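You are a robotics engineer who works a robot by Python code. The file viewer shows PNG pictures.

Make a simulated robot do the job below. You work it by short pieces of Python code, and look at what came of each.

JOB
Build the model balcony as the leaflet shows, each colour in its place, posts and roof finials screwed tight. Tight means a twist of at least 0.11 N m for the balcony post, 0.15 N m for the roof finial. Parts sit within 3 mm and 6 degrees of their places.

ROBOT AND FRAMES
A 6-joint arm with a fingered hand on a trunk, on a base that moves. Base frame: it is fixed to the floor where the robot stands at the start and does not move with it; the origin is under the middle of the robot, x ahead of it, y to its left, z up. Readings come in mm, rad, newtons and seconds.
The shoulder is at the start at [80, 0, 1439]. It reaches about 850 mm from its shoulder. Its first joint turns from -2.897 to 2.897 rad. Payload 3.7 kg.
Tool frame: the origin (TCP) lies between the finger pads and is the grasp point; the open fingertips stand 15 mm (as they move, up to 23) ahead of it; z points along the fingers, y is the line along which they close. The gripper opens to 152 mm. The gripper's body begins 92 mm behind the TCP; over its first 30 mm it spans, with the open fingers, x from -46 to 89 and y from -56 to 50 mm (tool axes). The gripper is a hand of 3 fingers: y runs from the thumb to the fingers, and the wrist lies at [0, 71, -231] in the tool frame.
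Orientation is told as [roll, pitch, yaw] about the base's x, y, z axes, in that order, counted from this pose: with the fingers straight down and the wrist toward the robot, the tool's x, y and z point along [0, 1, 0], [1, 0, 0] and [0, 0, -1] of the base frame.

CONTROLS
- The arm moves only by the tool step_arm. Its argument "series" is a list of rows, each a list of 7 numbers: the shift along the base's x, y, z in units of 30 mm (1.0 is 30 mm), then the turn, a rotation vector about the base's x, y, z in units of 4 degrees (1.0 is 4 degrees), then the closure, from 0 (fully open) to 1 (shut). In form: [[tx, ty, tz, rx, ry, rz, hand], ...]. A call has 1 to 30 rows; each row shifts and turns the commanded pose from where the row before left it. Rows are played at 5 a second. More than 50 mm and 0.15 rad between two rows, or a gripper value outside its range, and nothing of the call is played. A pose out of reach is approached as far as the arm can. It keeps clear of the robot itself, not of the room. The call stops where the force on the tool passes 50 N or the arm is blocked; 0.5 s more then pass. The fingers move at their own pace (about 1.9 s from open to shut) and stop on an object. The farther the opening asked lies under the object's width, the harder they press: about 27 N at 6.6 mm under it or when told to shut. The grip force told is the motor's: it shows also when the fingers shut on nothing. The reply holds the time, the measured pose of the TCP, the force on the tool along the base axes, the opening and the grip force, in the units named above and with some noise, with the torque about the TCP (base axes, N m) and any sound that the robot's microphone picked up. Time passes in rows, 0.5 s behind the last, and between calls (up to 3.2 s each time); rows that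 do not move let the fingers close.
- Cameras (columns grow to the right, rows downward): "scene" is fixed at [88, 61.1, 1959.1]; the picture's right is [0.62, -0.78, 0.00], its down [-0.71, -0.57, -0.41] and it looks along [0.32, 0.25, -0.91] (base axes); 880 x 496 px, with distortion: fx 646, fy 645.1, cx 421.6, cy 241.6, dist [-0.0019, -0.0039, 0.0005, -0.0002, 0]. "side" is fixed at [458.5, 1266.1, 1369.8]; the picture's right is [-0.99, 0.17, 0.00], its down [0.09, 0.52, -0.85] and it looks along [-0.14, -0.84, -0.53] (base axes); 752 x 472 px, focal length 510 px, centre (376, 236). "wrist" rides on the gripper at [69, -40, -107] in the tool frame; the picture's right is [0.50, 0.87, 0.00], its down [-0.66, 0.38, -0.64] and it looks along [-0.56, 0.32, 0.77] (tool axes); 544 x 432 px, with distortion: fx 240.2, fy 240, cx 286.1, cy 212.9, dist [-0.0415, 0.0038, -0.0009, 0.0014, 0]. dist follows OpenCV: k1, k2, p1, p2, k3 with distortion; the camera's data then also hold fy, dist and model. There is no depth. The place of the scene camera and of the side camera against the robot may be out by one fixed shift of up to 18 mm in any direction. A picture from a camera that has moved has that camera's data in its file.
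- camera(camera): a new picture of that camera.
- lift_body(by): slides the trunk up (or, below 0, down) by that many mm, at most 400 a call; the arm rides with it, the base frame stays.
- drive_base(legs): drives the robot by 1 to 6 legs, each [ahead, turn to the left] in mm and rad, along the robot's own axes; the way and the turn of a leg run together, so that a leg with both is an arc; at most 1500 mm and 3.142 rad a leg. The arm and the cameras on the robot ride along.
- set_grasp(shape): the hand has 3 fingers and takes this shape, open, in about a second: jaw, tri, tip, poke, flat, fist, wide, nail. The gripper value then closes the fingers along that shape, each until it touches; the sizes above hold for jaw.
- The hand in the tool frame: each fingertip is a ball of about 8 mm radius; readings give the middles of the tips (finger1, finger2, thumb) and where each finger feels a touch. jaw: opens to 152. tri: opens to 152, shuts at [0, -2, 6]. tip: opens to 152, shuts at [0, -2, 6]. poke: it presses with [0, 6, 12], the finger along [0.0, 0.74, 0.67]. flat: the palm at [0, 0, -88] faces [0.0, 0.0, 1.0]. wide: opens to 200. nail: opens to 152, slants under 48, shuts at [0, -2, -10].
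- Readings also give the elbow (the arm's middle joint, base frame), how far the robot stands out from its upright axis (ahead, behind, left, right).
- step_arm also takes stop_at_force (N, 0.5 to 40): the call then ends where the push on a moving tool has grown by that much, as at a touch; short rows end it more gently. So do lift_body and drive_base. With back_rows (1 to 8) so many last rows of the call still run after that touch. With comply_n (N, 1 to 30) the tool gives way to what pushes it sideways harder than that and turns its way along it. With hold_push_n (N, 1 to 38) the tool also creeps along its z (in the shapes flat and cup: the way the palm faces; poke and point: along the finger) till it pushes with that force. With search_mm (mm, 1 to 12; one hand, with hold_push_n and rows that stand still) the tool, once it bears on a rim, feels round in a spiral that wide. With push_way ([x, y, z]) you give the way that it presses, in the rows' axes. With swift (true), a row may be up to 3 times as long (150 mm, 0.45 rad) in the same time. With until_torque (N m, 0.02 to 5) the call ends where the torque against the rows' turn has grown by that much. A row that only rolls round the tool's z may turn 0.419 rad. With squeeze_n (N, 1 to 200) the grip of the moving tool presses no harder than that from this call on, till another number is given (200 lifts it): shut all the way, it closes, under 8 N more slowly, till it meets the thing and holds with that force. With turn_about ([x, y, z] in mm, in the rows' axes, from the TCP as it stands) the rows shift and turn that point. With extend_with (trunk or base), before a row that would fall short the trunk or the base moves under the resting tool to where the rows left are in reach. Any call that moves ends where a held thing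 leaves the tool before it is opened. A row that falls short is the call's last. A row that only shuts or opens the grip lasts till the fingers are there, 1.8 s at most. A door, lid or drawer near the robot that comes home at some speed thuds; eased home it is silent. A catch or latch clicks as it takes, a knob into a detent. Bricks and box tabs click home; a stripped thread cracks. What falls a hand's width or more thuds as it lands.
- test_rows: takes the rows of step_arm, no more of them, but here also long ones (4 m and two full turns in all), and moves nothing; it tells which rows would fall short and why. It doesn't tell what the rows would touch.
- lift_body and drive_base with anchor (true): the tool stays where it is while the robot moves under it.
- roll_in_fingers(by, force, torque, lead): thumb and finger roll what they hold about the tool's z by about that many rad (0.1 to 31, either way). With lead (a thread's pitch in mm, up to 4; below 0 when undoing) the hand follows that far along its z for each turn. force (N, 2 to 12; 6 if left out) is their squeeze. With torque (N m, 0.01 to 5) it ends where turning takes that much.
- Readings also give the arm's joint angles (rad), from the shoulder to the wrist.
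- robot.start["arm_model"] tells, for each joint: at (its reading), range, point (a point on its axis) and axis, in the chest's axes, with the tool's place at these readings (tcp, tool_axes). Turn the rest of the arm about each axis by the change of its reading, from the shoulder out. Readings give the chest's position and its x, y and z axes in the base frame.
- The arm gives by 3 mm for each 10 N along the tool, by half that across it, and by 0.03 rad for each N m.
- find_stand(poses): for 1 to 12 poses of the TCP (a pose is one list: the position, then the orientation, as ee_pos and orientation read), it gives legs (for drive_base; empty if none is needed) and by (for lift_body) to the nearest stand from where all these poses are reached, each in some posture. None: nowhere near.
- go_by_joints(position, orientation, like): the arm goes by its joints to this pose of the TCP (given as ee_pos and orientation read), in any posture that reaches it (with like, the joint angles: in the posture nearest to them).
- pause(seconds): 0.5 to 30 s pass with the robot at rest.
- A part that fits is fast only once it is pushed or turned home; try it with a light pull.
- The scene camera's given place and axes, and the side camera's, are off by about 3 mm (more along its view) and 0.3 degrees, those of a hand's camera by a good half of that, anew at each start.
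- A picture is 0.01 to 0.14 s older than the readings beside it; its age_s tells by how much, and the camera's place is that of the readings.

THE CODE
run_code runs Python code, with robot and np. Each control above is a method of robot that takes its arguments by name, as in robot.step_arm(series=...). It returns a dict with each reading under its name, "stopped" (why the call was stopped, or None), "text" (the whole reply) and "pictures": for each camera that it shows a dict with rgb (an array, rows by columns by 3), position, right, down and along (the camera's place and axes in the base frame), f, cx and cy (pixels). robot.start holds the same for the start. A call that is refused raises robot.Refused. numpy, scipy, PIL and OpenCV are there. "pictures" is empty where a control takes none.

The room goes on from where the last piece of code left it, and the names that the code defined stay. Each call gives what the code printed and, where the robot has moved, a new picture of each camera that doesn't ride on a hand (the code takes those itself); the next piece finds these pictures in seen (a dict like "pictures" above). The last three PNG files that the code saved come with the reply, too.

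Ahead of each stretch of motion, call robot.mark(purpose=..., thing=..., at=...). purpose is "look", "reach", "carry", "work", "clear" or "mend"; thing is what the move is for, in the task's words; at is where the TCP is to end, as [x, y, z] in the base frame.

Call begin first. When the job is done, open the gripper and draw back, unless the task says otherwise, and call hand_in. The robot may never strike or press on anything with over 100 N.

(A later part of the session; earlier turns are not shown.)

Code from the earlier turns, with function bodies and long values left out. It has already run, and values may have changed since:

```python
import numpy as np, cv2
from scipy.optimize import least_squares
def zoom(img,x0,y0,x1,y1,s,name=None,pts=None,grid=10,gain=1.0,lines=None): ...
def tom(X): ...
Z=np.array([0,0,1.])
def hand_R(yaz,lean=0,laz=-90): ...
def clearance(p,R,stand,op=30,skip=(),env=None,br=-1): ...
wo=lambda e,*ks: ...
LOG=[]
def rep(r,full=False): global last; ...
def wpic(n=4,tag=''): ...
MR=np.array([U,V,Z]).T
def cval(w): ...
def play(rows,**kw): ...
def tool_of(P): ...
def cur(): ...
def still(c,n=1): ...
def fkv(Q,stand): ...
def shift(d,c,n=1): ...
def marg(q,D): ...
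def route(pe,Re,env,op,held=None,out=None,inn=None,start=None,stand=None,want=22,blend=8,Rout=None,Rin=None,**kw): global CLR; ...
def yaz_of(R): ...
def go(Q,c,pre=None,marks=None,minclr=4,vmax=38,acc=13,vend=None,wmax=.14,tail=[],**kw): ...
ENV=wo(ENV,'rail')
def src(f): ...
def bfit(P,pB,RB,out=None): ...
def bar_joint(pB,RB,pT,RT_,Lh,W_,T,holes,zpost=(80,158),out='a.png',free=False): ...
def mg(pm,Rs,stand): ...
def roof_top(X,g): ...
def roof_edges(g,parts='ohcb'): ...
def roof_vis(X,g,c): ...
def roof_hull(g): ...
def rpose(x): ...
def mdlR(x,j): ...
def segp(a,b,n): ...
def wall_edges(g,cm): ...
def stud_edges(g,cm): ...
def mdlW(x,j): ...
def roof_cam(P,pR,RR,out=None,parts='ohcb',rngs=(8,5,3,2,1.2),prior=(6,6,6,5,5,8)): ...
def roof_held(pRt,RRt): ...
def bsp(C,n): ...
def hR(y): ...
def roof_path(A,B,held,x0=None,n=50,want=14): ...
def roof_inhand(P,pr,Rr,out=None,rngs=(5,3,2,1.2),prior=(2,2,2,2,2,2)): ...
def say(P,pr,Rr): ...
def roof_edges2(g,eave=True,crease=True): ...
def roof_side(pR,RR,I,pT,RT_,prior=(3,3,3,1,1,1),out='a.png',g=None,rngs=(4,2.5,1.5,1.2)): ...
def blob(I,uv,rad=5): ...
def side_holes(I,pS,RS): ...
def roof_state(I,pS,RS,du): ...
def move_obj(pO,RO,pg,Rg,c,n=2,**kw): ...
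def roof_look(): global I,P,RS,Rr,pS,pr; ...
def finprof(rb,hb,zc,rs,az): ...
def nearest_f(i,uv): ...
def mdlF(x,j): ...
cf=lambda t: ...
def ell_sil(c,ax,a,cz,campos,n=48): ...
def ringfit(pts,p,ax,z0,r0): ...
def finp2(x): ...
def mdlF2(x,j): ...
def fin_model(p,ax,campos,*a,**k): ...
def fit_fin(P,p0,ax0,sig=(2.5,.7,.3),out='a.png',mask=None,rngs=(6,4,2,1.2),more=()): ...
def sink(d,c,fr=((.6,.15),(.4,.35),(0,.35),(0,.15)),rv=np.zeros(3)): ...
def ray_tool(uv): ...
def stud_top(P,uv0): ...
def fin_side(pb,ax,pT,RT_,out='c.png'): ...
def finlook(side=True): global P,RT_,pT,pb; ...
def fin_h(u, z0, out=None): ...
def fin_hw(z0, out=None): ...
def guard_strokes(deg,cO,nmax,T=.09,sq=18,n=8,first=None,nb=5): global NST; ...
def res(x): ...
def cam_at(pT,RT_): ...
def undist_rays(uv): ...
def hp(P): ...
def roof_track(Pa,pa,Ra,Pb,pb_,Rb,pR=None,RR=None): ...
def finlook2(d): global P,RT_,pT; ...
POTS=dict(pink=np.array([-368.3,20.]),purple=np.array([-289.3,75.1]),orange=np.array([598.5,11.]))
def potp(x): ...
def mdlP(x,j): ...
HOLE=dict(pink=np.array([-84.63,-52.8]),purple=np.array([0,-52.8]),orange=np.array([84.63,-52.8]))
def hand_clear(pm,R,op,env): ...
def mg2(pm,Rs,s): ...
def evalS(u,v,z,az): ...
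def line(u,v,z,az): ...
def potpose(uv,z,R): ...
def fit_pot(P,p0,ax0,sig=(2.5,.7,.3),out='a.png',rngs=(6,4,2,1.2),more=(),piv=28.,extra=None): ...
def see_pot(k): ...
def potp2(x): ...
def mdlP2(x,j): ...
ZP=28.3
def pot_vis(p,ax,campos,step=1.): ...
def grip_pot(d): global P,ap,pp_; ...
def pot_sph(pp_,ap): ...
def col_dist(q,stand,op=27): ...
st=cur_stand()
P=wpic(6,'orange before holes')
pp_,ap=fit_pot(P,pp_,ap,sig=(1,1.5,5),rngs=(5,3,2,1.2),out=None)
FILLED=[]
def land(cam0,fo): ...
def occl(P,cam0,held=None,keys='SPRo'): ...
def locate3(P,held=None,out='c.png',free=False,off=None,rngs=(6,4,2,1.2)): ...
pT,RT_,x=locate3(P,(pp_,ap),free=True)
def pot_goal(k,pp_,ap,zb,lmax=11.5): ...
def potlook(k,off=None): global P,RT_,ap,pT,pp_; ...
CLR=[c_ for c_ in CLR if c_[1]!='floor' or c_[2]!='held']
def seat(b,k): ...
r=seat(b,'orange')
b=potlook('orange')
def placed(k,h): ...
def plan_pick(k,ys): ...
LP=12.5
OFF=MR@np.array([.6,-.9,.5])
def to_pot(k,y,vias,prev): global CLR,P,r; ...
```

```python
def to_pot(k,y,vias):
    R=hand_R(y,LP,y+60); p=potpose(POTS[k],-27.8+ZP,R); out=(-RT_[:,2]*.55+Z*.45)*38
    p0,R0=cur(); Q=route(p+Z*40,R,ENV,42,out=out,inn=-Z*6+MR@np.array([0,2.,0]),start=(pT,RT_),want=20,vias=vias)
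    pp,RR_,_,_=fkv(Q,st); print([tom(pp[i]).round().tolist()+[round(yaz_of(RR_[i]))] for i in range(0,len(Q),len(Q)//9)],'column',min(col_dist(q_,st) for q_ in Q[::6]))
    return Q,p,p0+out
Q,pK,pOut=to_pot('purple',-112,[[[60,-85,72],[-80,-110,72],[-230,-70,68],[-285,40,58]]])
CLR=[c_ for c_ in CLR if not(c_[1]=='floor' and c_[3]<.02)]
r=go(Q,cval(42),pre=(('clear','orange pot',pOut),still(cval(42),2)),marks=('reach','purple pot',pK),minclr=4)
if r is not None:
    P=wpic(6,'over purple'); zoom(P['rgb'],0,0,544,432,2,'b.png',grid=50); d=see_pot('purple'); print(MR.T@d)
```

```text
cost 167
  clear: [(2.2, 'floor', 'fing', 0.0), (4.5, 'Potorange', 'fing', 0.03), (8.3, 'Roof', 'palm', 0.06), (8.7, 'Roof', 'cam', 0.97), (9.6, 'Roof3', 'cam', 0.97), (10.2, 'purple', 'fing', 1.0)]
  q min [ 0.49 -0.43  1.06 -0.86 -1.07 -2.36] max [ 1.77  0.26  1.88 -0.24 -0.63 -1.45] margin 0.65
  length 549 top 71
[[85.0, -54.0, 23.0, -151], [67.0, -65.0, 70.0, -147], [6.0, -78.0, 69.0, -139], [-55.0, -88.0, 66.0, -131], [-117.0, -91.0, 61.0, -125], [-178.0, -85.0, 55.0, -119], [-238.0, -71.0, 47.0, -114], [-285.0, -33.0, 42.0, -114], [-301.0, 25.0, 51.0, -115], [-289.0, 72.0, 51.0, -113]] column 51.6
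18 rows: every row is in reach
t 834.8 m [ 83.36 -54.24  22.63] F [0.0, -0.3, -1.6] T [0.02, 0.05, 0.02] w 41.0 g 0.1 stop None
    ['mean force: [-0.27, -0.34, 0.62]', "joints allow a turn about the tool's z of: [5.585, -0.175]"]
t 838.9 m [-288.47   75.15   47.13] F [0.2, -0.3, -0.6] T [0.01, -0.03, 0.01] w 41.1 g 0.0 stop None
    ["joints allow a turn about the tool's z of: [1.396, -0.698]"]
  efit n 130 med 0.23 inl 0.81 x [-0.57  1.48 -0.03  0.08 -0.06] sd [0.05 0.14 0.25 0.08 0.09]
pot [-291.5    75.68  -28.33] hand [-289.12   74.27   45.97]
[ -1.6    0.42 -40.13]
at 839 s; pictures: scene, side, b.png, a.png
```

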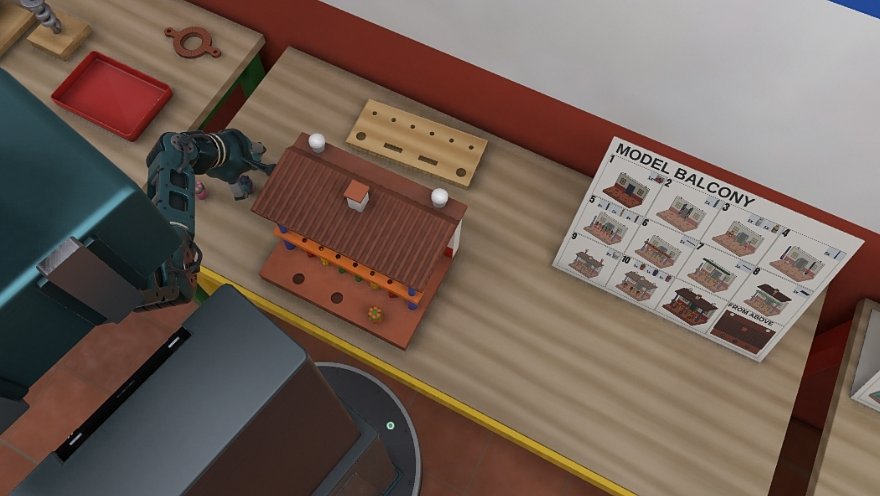

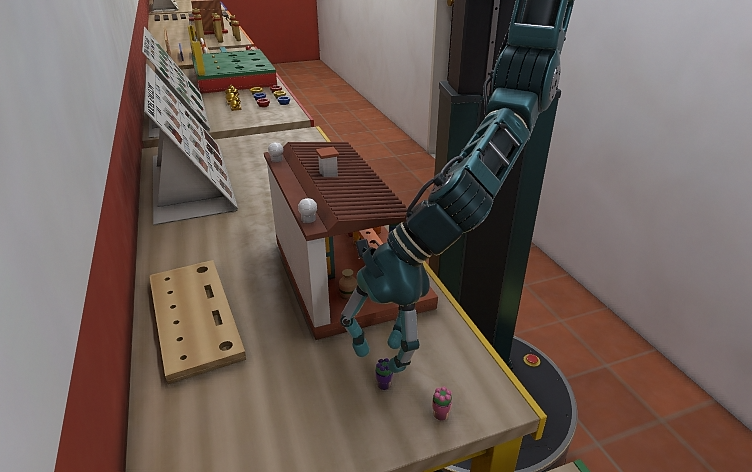

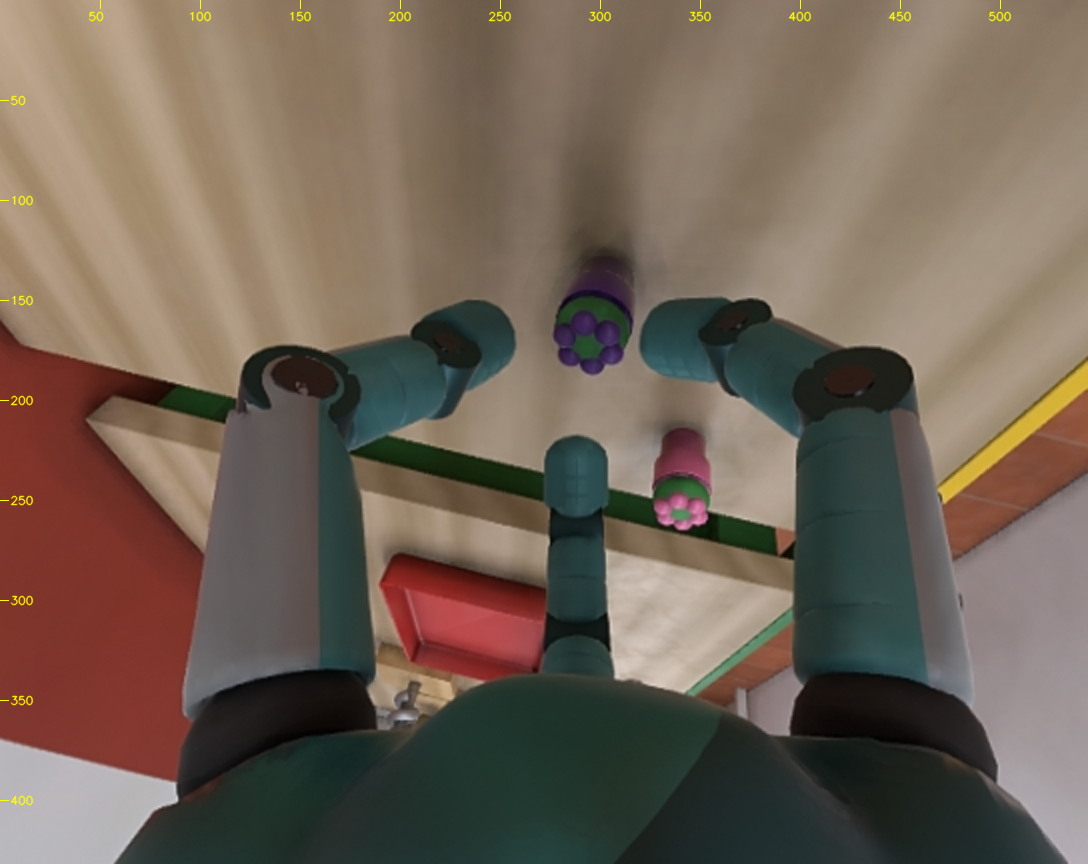

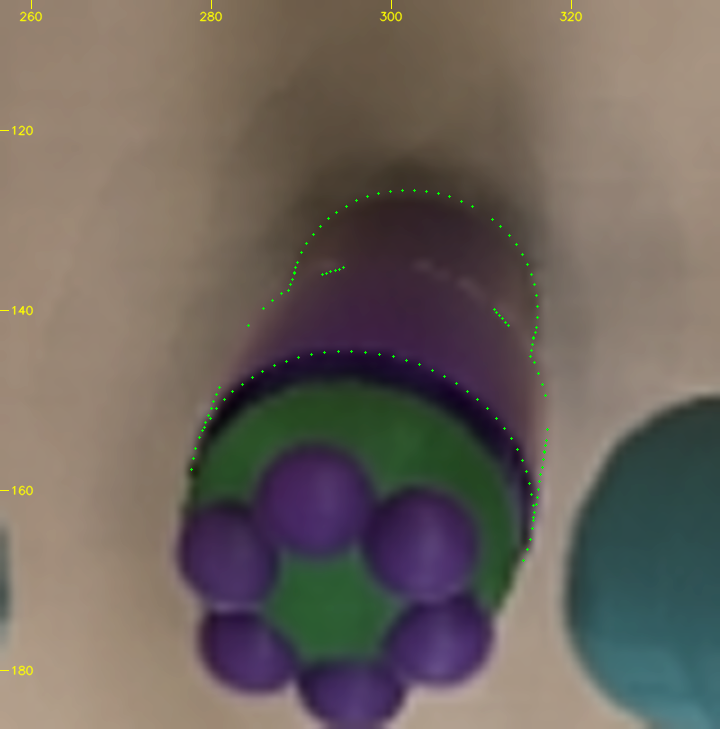

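```python
def grip_pot(d):
    global P,pp_,ap
    r=play(sink(d,cval(42))+still(1.,3),squeeze_n=8); print(r['fingertips'])
    P=wpic(4); p0,R0=tool_of(P); a0=R0.T@Z
    a1=a0*.85+np.array([0,0,-1.])*.15; a1/=np.linalg.norm(a1)
    pp_,ap=fit_pot(P,np.array([0,0,6.])-a1*ZP,a1,sig=(1,1.5,4),rngs=(5,3,2,1.2)); print('in tool',pp_,ap,'tilt to tool %.1f'%np.degrees(np.arccos(-ap[2])),'to vertical %.1f'%np.degrees(np.arccos(ap@a0)),'at tips',pp_+ap*(6-pp_[2])/ap[2])
grip_pot(d)
```

```text
t 841.6 m [-288.51   75.47    7.83] F [-0.1, -0.2, 0.9] T [0.02, -0.01, -0.02] w 22.2 g 5.8 stop None
    ['mean force: [-0.24, -0.01, -0.31]', 'touch: [[12.9, 8.1, 6.8], [-11.5, 7.3, 6.1], [-1.0, -12.0, 5.6]]', "joints allow a turn about the tool's z of: [0.524, -0.698]"]
[[18.0, 11.5, 6.5], [-17.0, 10.2, 6.4], [-0.7, -18.6, 5.7]]
  efit n 64 med 0.16 inl 0.92 x [-0.69 -1.36  1.93  0.77 -0.58] sd [0.18 0.36 0.56 0.23 0.18]
in tool [ 5.18  3.44 31.67] [-0.15 -0.1  -0.98] tilt to tool 10.3 to vertical 2.2 at tips [1.37 0.72 6.  ]
at 842 s; pictures: scene, side, a.png
```

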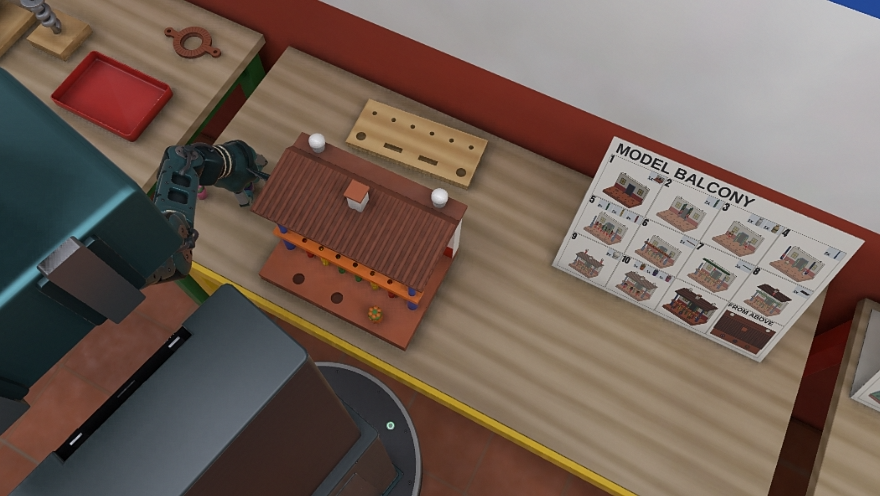

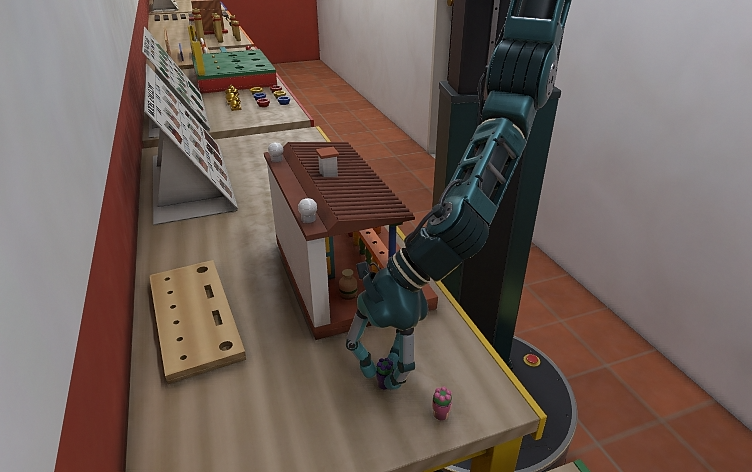

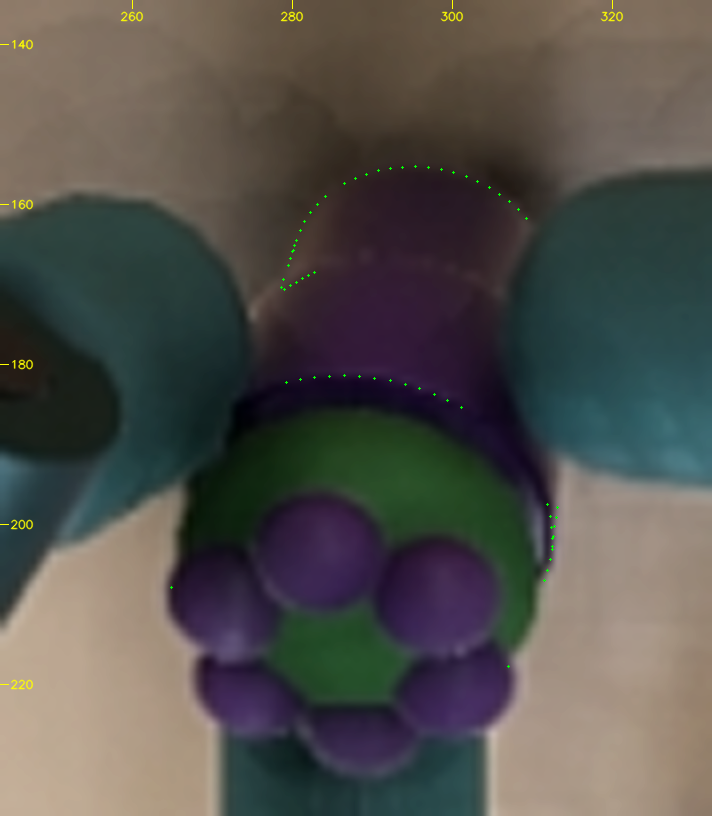

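```python
def tcentre(n=2):
    T=np.array([l['touch'] for l in LOG[-n:] if l.get('touch') and all(x is not None for x in l['touch'])],float).mean(0)
    return least_squares(lambda c:np.hypot(*(T[:,:2]-c[:2]).T)-c[2],[0,0,13.]).x[:2]
def fit_held(P,n=2,sig=(.8,1.5,2)):
    c=tcentre(n); ex=lambda p,a:((p+a*(6-p[2])/a[2])[:2]-c)/(.45/np.sqrt(n))
    o=fit_pot(P,pp_,ap,sig=sig,rngs=(3,2,1.2),extra=ex); print('   touch centre',c,'fit at tips',o[0]+o[1]*(6-o[0][2])/o[1][2]); return o
def potlook(k,off=None):
    global P,pp_,ap,pT,RT_
    P=wpic(6); pp_,ap=fit_held(P); pT,RT_,x=locate3(P,(pp_,ap),off=OFF if off is None else off,rngs=(4,2.5,1.2)); b=tom(pT+RT_@pp_)
    print('   bottom',b,'err',HOLE[k]-b[:2],'tilt',np.degrees((RT_@ap)@MR)[:2],'in tool',pp_,'off',MR.T@(pT-tool_of(P)[0])); return b
def carry_pot(k,vias):
    global CLR,pp_,ap
    ENV.pop(k,None); pg,Rg=pot_goal(k,pp_,ap,7.); print(tom(pg),yaz_of(Rg),np.degrees(np.arccos(-Rg[2,2])))
    Q=route(pg-OFF,Rg,ENV,26,pot_sph(pp_,ap),out=Z*18,inn=-Z*6+MR@np.array([0,2.,0]),want=18,vias=vias)
    pp,RR_,_,_=fkv(Q,st); print([tom(pp[i]).round().tolist()+[round(yaz_of(RR_[i]))] for i in range(0,len(Q),len(Q)//9)],'column',min(col_dist(q_,st) for q_ in Q[::6]))
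    CLR=[c_ for c_ in CLR if not(c_[1]=='table' and c_[3]<.03) and not(c_[1]=='floor' and c_[2]=='held' and c_[3]>.95)]
    return go(Q,1.,marks=('carry',k+' pot',pg-Z*19),minclr=5.5,vmax=34,acc=11,vend=7)
pp_,ap=fit_held(P,1); print(pp_)
r=carry_pot('purple',[[[-290,35,50],[-240,-70,62],[-120,-105,66],[-20,-70,56]]])
if r is not None: b=potlook('purple')
```

```text
efit n 64 med 0.15 inl 0.94 x [-0.08  0.09 -0.17 -0.13  0.02] sd [0.13 0.27 0.43 0.2  0.17]
   touch centre [0.9  1.54] fit at tips [1.27 0.79 6.  ]
[ 5.11  3.47 31.85]
[  0.39 -52.41  39.44] -150.39932122570798 10.273077920261434
   cost 107
  clear: [(-1.7, 'table', 'held', 0.0), (5.0, 'floor', 'held', 1.0), (8.5, 'Roof', 'palm', 0.98), (11.5, 'Rail', 'fing', 1.0), (12.3, 'table', 'fing', 0.0), (15.2, 'Beam', 'palm', 1.0)]
  q min [ 0.4  -0.37  0.73 -1.   -1.45 -1.68] max [ 1.31  0.36  1.74 -0.77 -0.76 -1.07] margin 0.55
  length 403 top 54
[[-290.0, 75.0, 6.0, -113], [-290.0, 74.0, 29.0, -118], [-279.0, 40.0, 34.0, -128], [-255.0, -9.0, 32.0, -127], [-220.0, -49.0, 39.0, -129], [-171.0, -65.0, 50.0, -139], [-117.0, -64.0, 54.0, -146], [-71.0, -63.0, 52.0, -148], [-33.0, -61.0, 54.0, -147], [-0.0, -52.0, 40.0, -150]] column 78.2
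17 rows: every row is in reach
t 845.3 m [ -1.24 -50.8   39.13] F [0.2, 1.0, -0.5] T [0.01, 0.02, -0.03] w 22.7 g 6.0 stop None
    ['touch: [[12.8, 7.6, 7.2], [-12.4, 6.6, 6.1], [-1.2, -12.0, 5.9]]', "joints allow a turn about the tool's z of: [5.236, -0.524]"]
  efit n 64 med 0.13 inl 0.95 x [-0.2   0.55 -0.9  -0.76 -0.19] sd [0.12 0.23 0.37 0.19 0.16]
   touch centre [0.66 1.59] fit at tips [0.72 0.98 6.  ]
  efit n 122 med 0.10 inl 1.00 x [ 0.22  0.89  0.61 -2.01 -2.35  0.45] sd [0.25 0.15 0.23 1.05 1.77 0.45]
   bottom [ -0.82 -51.26   6.08] err [ 0.82 -1.54] tilt [ 0.12 -0.94] in tool [ 4.61  3.4  32.84] off [-0.01 -0.35  1.05]
at 845 s; pictures: scene, side, a.png, c.png
```

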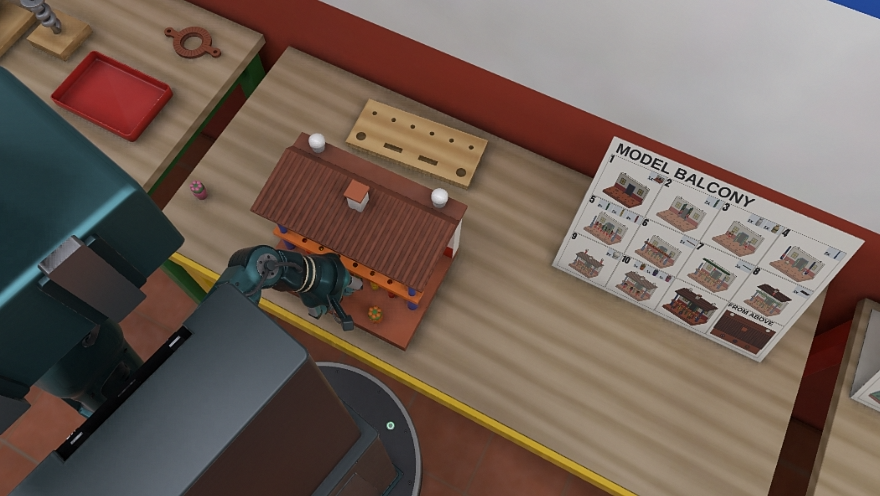

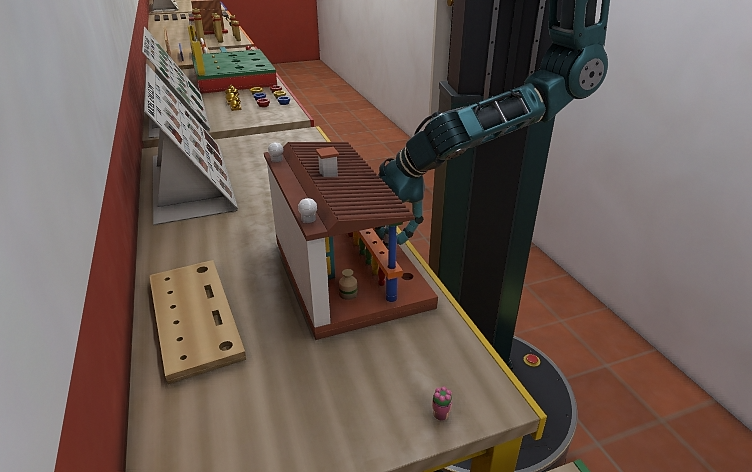

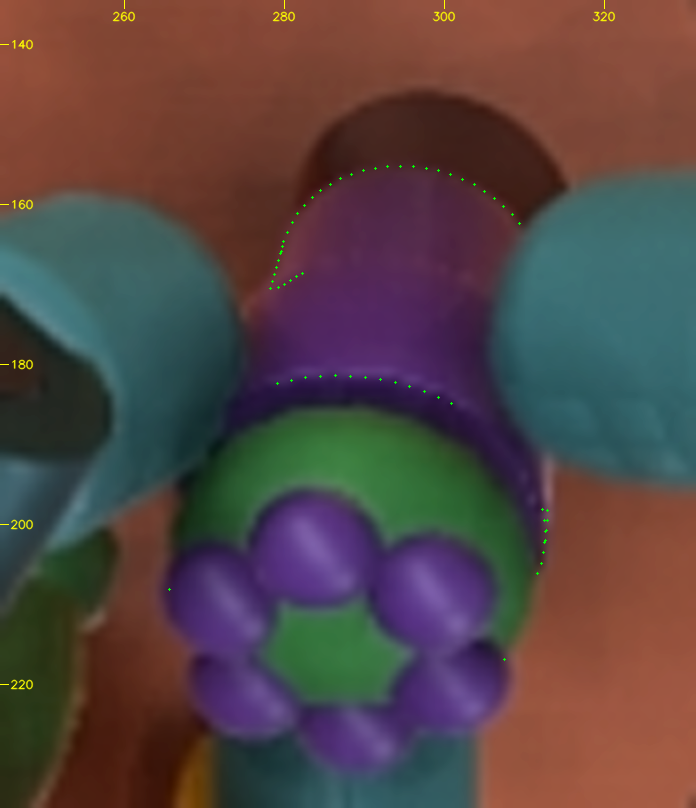

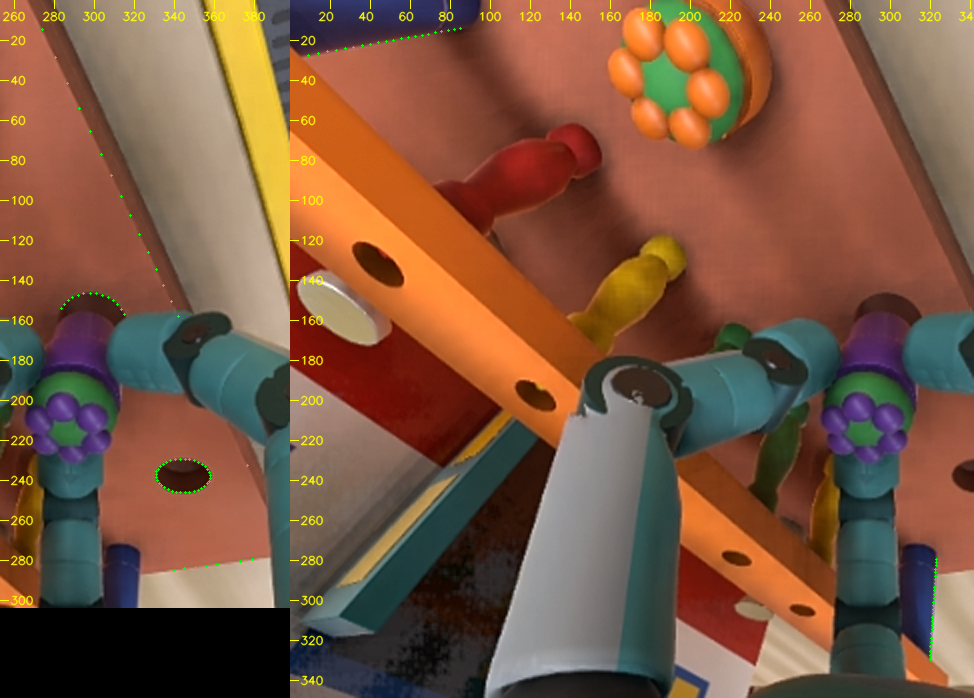

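```python
def finish_pot(k,b):
    global OFF
    for it in range(3):
        e=HOLE[k]-b[:2]
        if np.linalg.norm(e)<.7: break
        play(shift(MR@np.r_[e,min(0,2.5-b[2])],1.)); b=potlook(k)
    if np.linalg.norm(HOLE[k]-b[:2])>=.9: print('not centred'); return b
    z0=tom(pT)[2]-b[2]; r=seat(b,k)
    Pn=wpic(4); p_,R_,x=locate3(Pn,(pp_,ap),off=OFF,rngs=(4,2.5,1.2)); globals().update(pT=p_,RT_=R_,P=Pn); b=tom(pT+RT_@pp_); print('   seated bottom',b)
    zoom(Pn['rgb'],230,120,350,250,6,'a.png',grid=20,gain=1.3); return b
b=finish_pot('purple',b)
```

```text
t 845.8 m [ -0.28 -51.61  35.53] F [1.4, -0.1, 0.3] T [0.0, -0.01, -0.01] w 22.7 g 5.7 stop None
    ['touch: [[11.5, 8.9, 6.9], [-11.8, 7.4, 6.1], [-1.4, -12.1, 6.5]]', "joints allow a turn about the tool's z of: [5.236, -0.524]"]
  efit n 63 med 0.14 inl 0.97 x [-0.12  0.26 -0.4  -0.12  0.06] sd [0.12 0.23 0.37 0.19 0.16]
   touch centre [0.34 1.47] fit at tips [0.46 1.1  6.  ]
  efit n 115 med 0.08 inl 0.99 x [ 0.46 -0.26 -0.34 -3.02 -3.01 -0.73] sd [0.26 0.16 0.22 1.07 1.83 0.48]
   bottom [ -0.15 -52.14   2.57] err [ 0.15 -0.66] tilt [-0.08 -1.07] in tool [ 4.44  3.5  33.27] off [ 1.34 -0.22  0.04]
t 848.1 m [  0.87 -52.96  21.63] F [0.5, -0.2, 1.1] T [-0.02, -0.01, 0.0] w 22.7 g 6.5 stop stopped in row 8: the force on the tool changed by as much as was asked; the commanded pose now lies on the row's line, as far along as the tool got
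    ['touch: [[12.7, 7.9, 6.9], [-12.4, 6.9, 6.3], [-1.1, -11.5, 6.2]]', "joints allow a turn about the tool's z of: [5.236, -0.524]", "stopped in row 8: the force on the tool changed by as much as was asked; the commanded pose now lies on the row's line, as far along as the tool got"]
  efit n 95 med 0.08 inl 0.98 x [-0.71 -0.64  1.47 -0.78 -1.24  1.41] sd [0.3  0.21 0.25 1.36 2.3  0.56]
   seated bottom [  0.68 -53.05 -12.44]
at 848 s; pictures: scene, side, c.png, a.png
```

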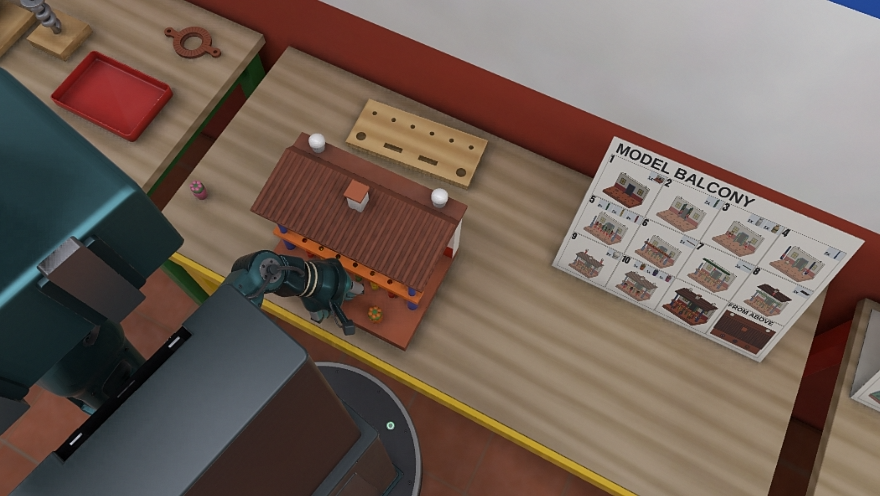

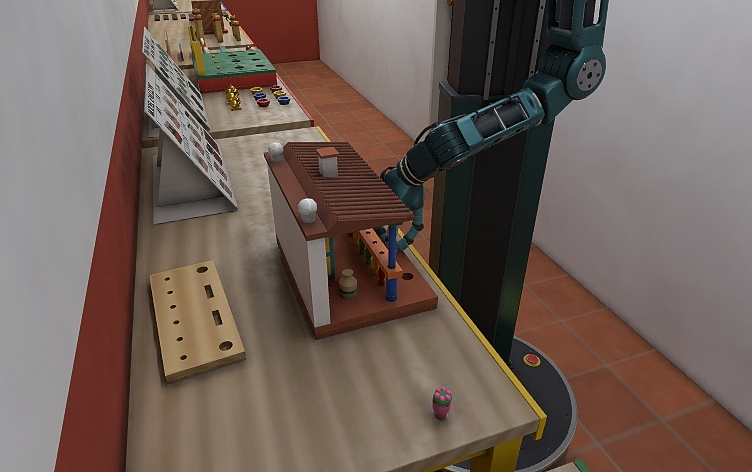

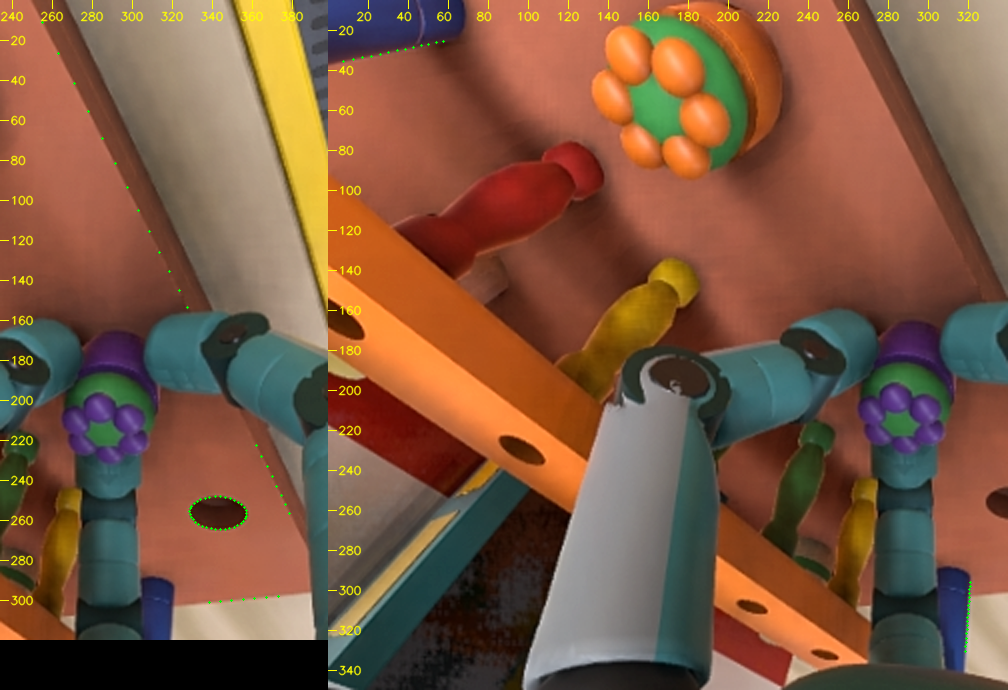

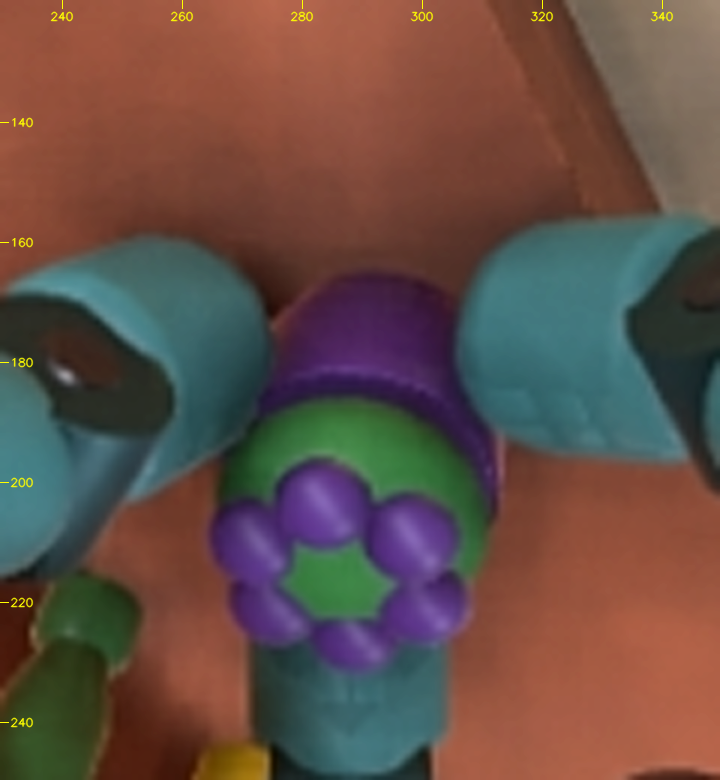

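```python
placed('purple','p1'); LP=13.5; OFF=MR@np.array([1.,-.7,.6])
def to_pot(k,y,vias):
    R=hand_R(y,LP,y+60); p=potpose(POTS[k],-27.8+ZP,R); out=(-RT_[:,2]*.55+Z*.45)*38
    p0,R0=cur(); Q=route(p+Z*40,R,ENV,42,out=out,Rout=hand_R(-150,13,-90),inn=-Z*6,start=(pT,RT_),want=20,vias=vias)
    pp,RR_,_,_=fkv(Q,st); print([tom(pp[i]).round().tolist()+[round(yaz_of(RR_[i]))] for i in range(0,len(Q),len(Q)//9)],'column',min(col_dist(q_,st) for q_ in Q[::6]))
    return Q,p,p0+out
Q,pK,pOut=to_pot('pink',-85,[[[-20,-80,70],[-130,-95,68],[-270,-50,62],[-355,10,58]]])
CLR=[c_ for c_ in CLR if not(c_[1]=='floor' and c_[3]<.02)]
r=go(Q,cval(42),pre=(('clear','purple pot',pOut),still(cval(42),2)),marks=('reach','pink pot',pK),minclr=4)
if r is not None:
    P=wpic(6,'over pink'); zoom(P['rgb'],0,0,544,432,2,'b.png',grid=50); d=see_pot('pink'); print(MR.T@d)
```

```text
cost 115
  clear: [(0.4, 'floor', 'fing', 0.0), (3.8, 'Potpurple', 'fing', 0.04), (9.2, 'Rail', 'fing', 0.0), (9.7, 'pink', 'fing', 1.0), (10.1, 'Roof', 'palm', 0.06), (18.0, 'Sp4', 'fing', 0.0)]
  q min [ 0.51 -0.42  1.12 -0.82 -0.96 -1.95] max [ 1.31  0.22  1.84 -0.64 -0.68 -1.61] margin 0.73
  length 449 top 69
[[1.0, -54.0, 21.0, -150], [-6.0, -59.0, 65.0, -148], [-53.0, -67.0, 68.0, -137], [-102.0, -78.0, 62.0, -128], [-151.0, -84.0, 54.0, -119], [-199.0, -79.0, 46.0, -111], [-247.0, -64.0, 40.0, -105], [-291.0, -41.0, 41.0, -100], [-331.0, -13.0, 47.0, -95], [-365.0, 17.0, 53.0, -87]] column 73.6
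15 rows: every row is in reach
NOT RUN
at 848 s; pictures: scene, side
```

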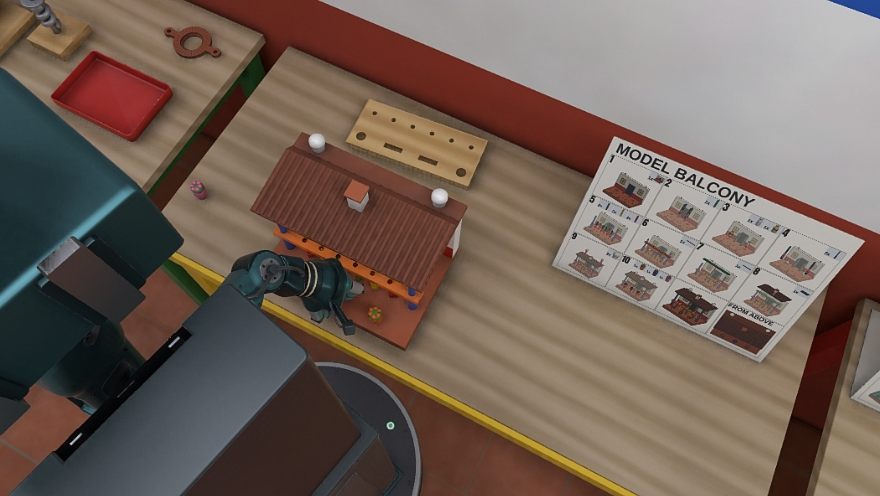

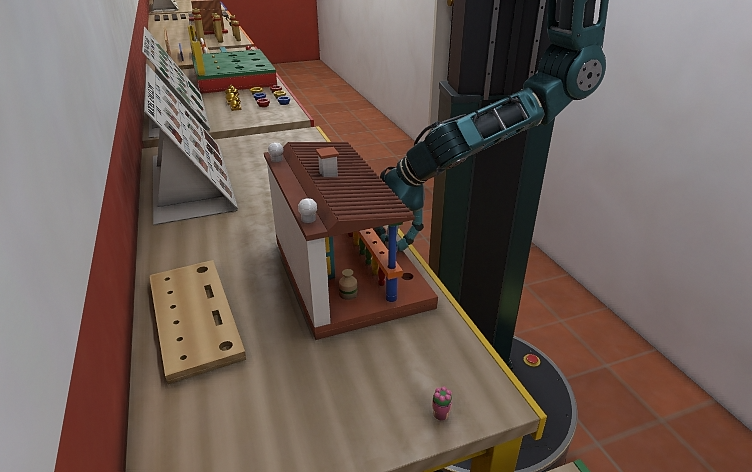

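```python
def to_pot(k,y,vias):
    R=hand_R(y,LP,y+60); p=potpose(POTS[k],-27.8+ZP,R); out=(-RT_[:,2]*.35+Z*.65)*36
    p0,R0=cur(); Q=route(p+Z*40,R,ENV,42,out=out,Rout=hand_R(-150,13,-90),inn=-Z*6,start=(pT+Z*2,RT_),want=20,vias=vias)
    return Q,p,p0+out
Q,pK,pOut=to_pot('pink',-85,[[[-20,-80,70],[-130,-95,68],[-270,-50,62],[-355,10,58]]])
CLR=[c_ for c_ in CLR if not(c_[1]=='floor' and c_[3]<.02)]
r=go(Q,cval(42),pre=(('clear','purple pot',pOut),still(cval(35))+shift(Z*2,cval(42))),marks=('reach','pink pot',pK),minclr=4)
if r is not None:
    P=wpic(6,'over pink'); zoom(P['rgb'],0,0,544,432,2,'b.png',grid=50); d=see_pot('pink'); print(MR.T@d)
```

```text
cost 116
  clear: [(2.4, 'floor', 'fing', 0.0), (4.1, 'Potpurple', 'fing', 0.04), (8.6, 'Roof', 'palm', 0.06), (9.2, 'Rail', 'fing', 0.0), (9.7, 'pink', 'fing', 1.0), (18.8, 'Sp4', 'fing', 0.0)]
  q min [ 0.5  -0.41  1.12 -0.81 -0.96 -1.95] max [ 1.31  0.22  1.84 -0.61 -0.68 -1.62] margin 0.73
  length 449 top 69
15 rows: every row is in reach
t 849.8 m [  0.93 -53.18  24.63] F [-0.2, 0.1, 0.6] T [0.01, -0.03, 0.03] w 41.1 g 0.0 stop None
    ["joints allow a turn about the tool's z of: [5.236, -0.524]"]
t 853.2 m [-369.19   19.56   48.13] F [-0.4, -0.7, 0.4] T [0.03, 0.01, 0.0] w 41.1 g 0.0 stop None
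    ["joints allow a turn about the tool's z of: [1.571, -0.349]"]
  efit n 129 med 0.21 inl 0.85 x [-0.66  2.18  0.25  0.09 -0.06] sd [0.05 0.14 0.25 0.08 0.09]
pot [-371.9    19.94  -28.15] hand [-369.44   19.02   46.59]
[ -1.19   0.36 -40.61]
at 853 s; pictures: scene, side, b.png, a.png
```

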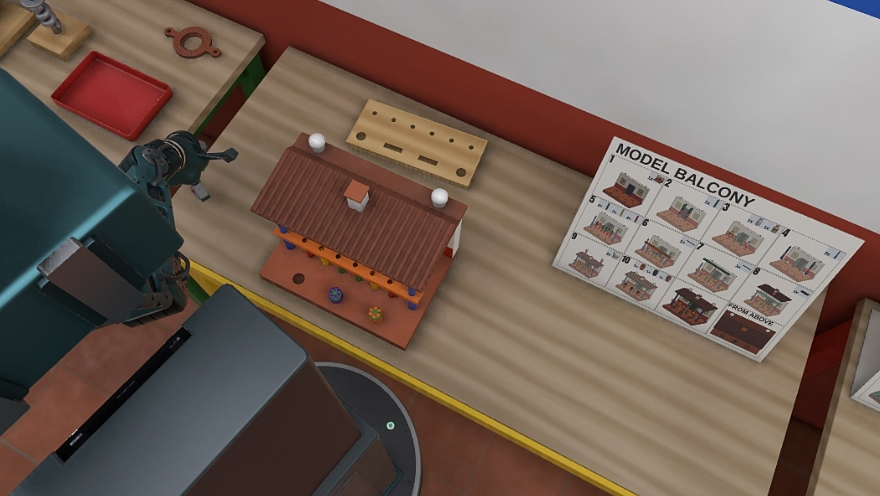

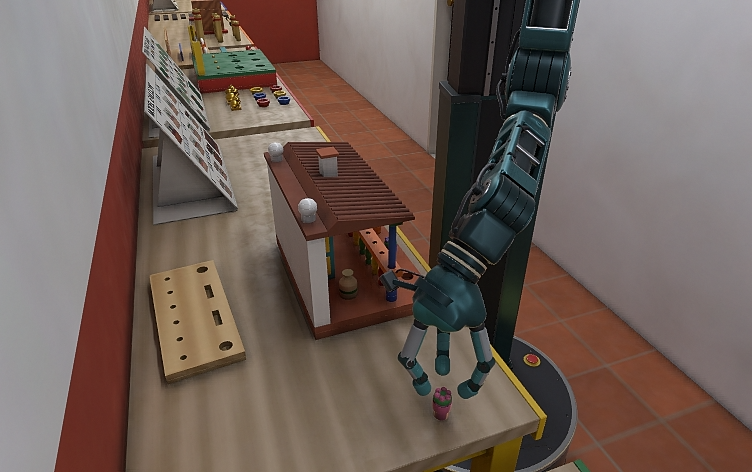

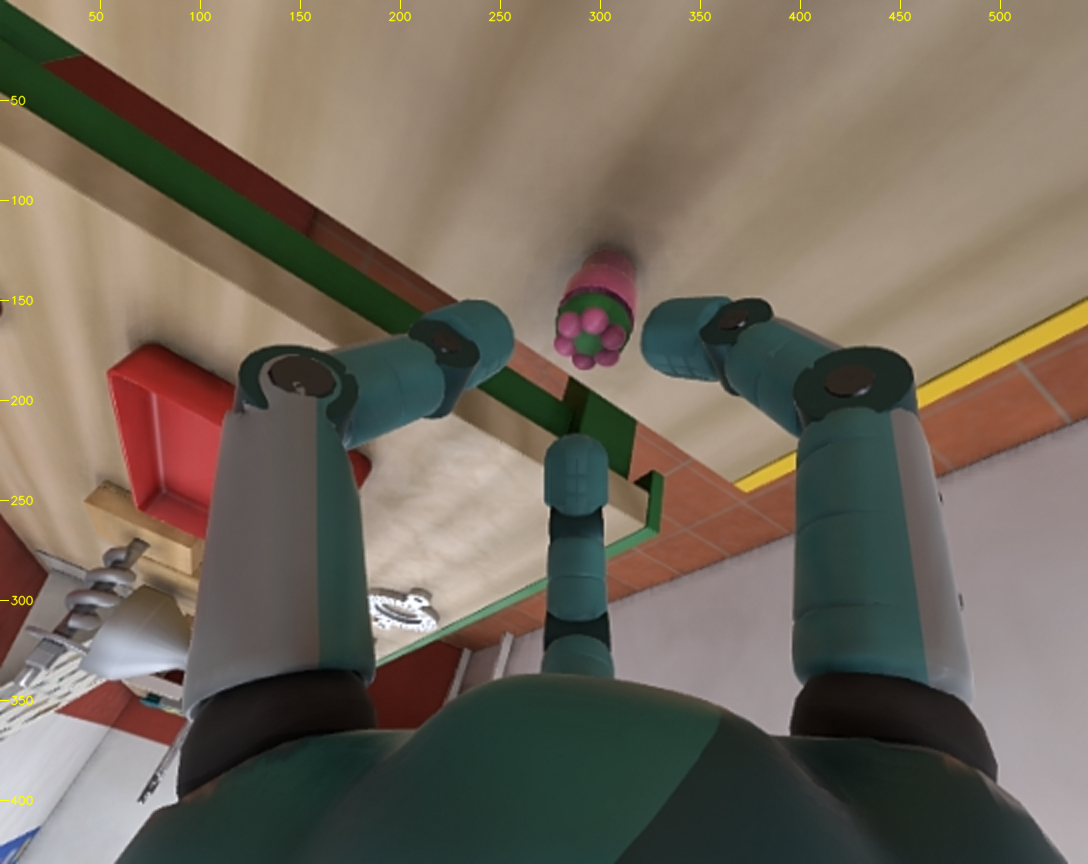

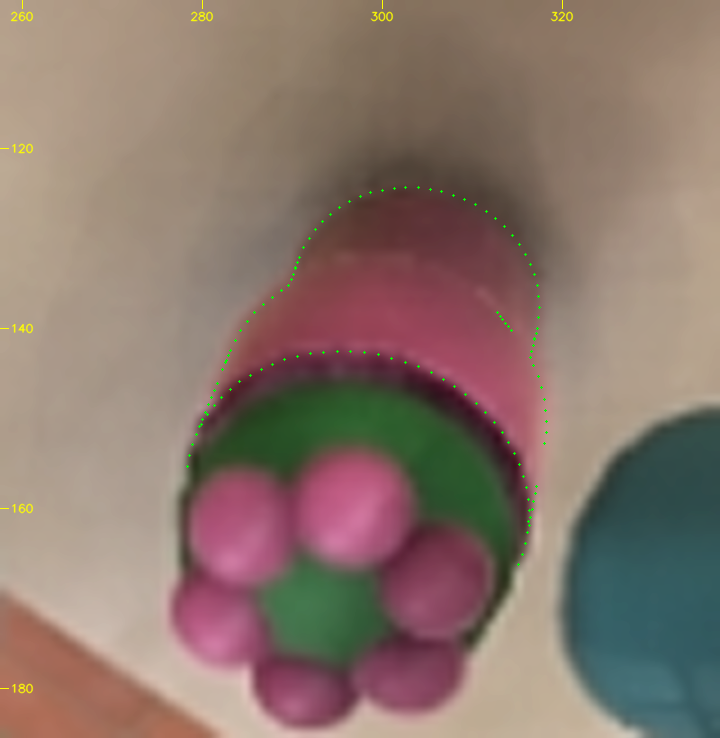

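```python
grip_pot(d+Z*.5)
ok=last['grasp_force']>4 and 20<last['gripper_width']<28
if ok:
    pp_,ap=fit_held(P,1); OFF=MR@np.array([.6,.2,.5])
    r=carry_pot('pink',[[[-350,0,45],[-270,-65,58],[-180,-85,60],[-100,-65,54]]])
    if r is not None: b=potlook('pink')
```

```text
t 856.1 m [-369.18   19.14    5.23] F [0.9, 0.6, 0.3] T [0.01, -0.04, -0.01] w 22.9 g 7.8 stop None
    ['mean force: [0.17, 0.41, 0.01]', 'touch: [[13.6, 7.8, 6.9], [-10.7, 6.8, 5.5], [0.7, -13.3, 5.4]]', "joints allow a turn about the tool's z of: [0.873, -0.349]"]
[[18.3, 10.2, 5.9], [-16.1, 9.0, 5.6], [0.4, -18.8, 6.1]]
  efit n 68 med 0.17 inl 0.93 x [ 0.09 -1.23  1.27 -0.24 -1.54] sd [0.15 0.33 0.49 0.22 0.17]
in tool [ 5.15  2.33 32.42] [-0.15 -0.09 -0.99] tilt to tool 9.9 to vertical 3.5 at tips [ 1.21 -0.09  6.  ]
  efit n 68 med 0.16 inl 0.93 x [ 0.11 -0.25  0.39  0.13 -0.07] sd [0.13 0.26 0.4  0.2  0.16]
   touch centre [1.73 0.57] fit at tips [ 1.47 -0.2   6.  ]
[-85.38 -52.69  39.51] -150.37330695172994 9.933237340448166
   cost 78
  clear: [(-2.2, 'table', 'held', 0.0), (5.0, 'floor', 'held', 1.0), (9.0, 'Roof', 'palm', 0.97), (11.4, 'table', 'fing', 0.0), (12.7, 'Rail', 'fing', 1.0), (15.4, 'PL', 'fing', 1.0)]
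  q min [ 0.47 -0.3   0.81 -0.89 -1.29 -1.82] max [ 0.88  0.31  1.71 -0.74 -0.52 -1.33] margin 0.72
  length 336 top 57
[[-370.0, 19.0, 6.0, -85], [-367.0, 18.0, 28.0, -88], [-333.0, 4.0, 31.0, -98], [-297.0, -13.0, 31.0, -105], [-262.0, -32.0, 34.0, -112], [-228.0, -52.0, 40.0, -120], [-191.0, -65.0, 46.0, -127], [-151.0, -66.0, 53.0, -135], [-112.0, -62.0, 57.0, -143], [-86.0, -53.0, 39.0, -150]] column 133.0
14 rows: every row is in reach
t 859.3 m [-86.12 -52.81  39.03] F [0.6, -0.4, -0.5] T [-0.04, -0.01, -0.02] w 22.4 g 5.4 stop None
    ['touch: [[13.3, 8.0, 7.3], [-11.7, 6.7, 6.0], [1.5, -13.7, 4.9]]', "joints allow a turn about the tool's z of: [4.887, -1.047]"]
  efit n 58 med 0.14 inl 0.95 x [ 0.07  0.28 -0.48  0.75  0.76] sd [0.1  0.2  0.32 0.18 0.16]
   touch centre [1.44 0.57] fit at tips [ 1.2  -0.26  6.  ]
  efit n 75 med 0.08 inl 0.95 x [ 0.14 -0.71  0.52  0.03  0.02 -1.74] sd [0.22 0.26 0.51 2.28 1.69 0.89]
   bottom [-84.79 -52.45   5.09] err [ 0.16 -0.35] tilt [0.5  0.98] in tool [ 5.47  2.58 32.44] off [1.43 0.32 1.02]
at 859 s; pictures: scene, side, a.png, c.png
```

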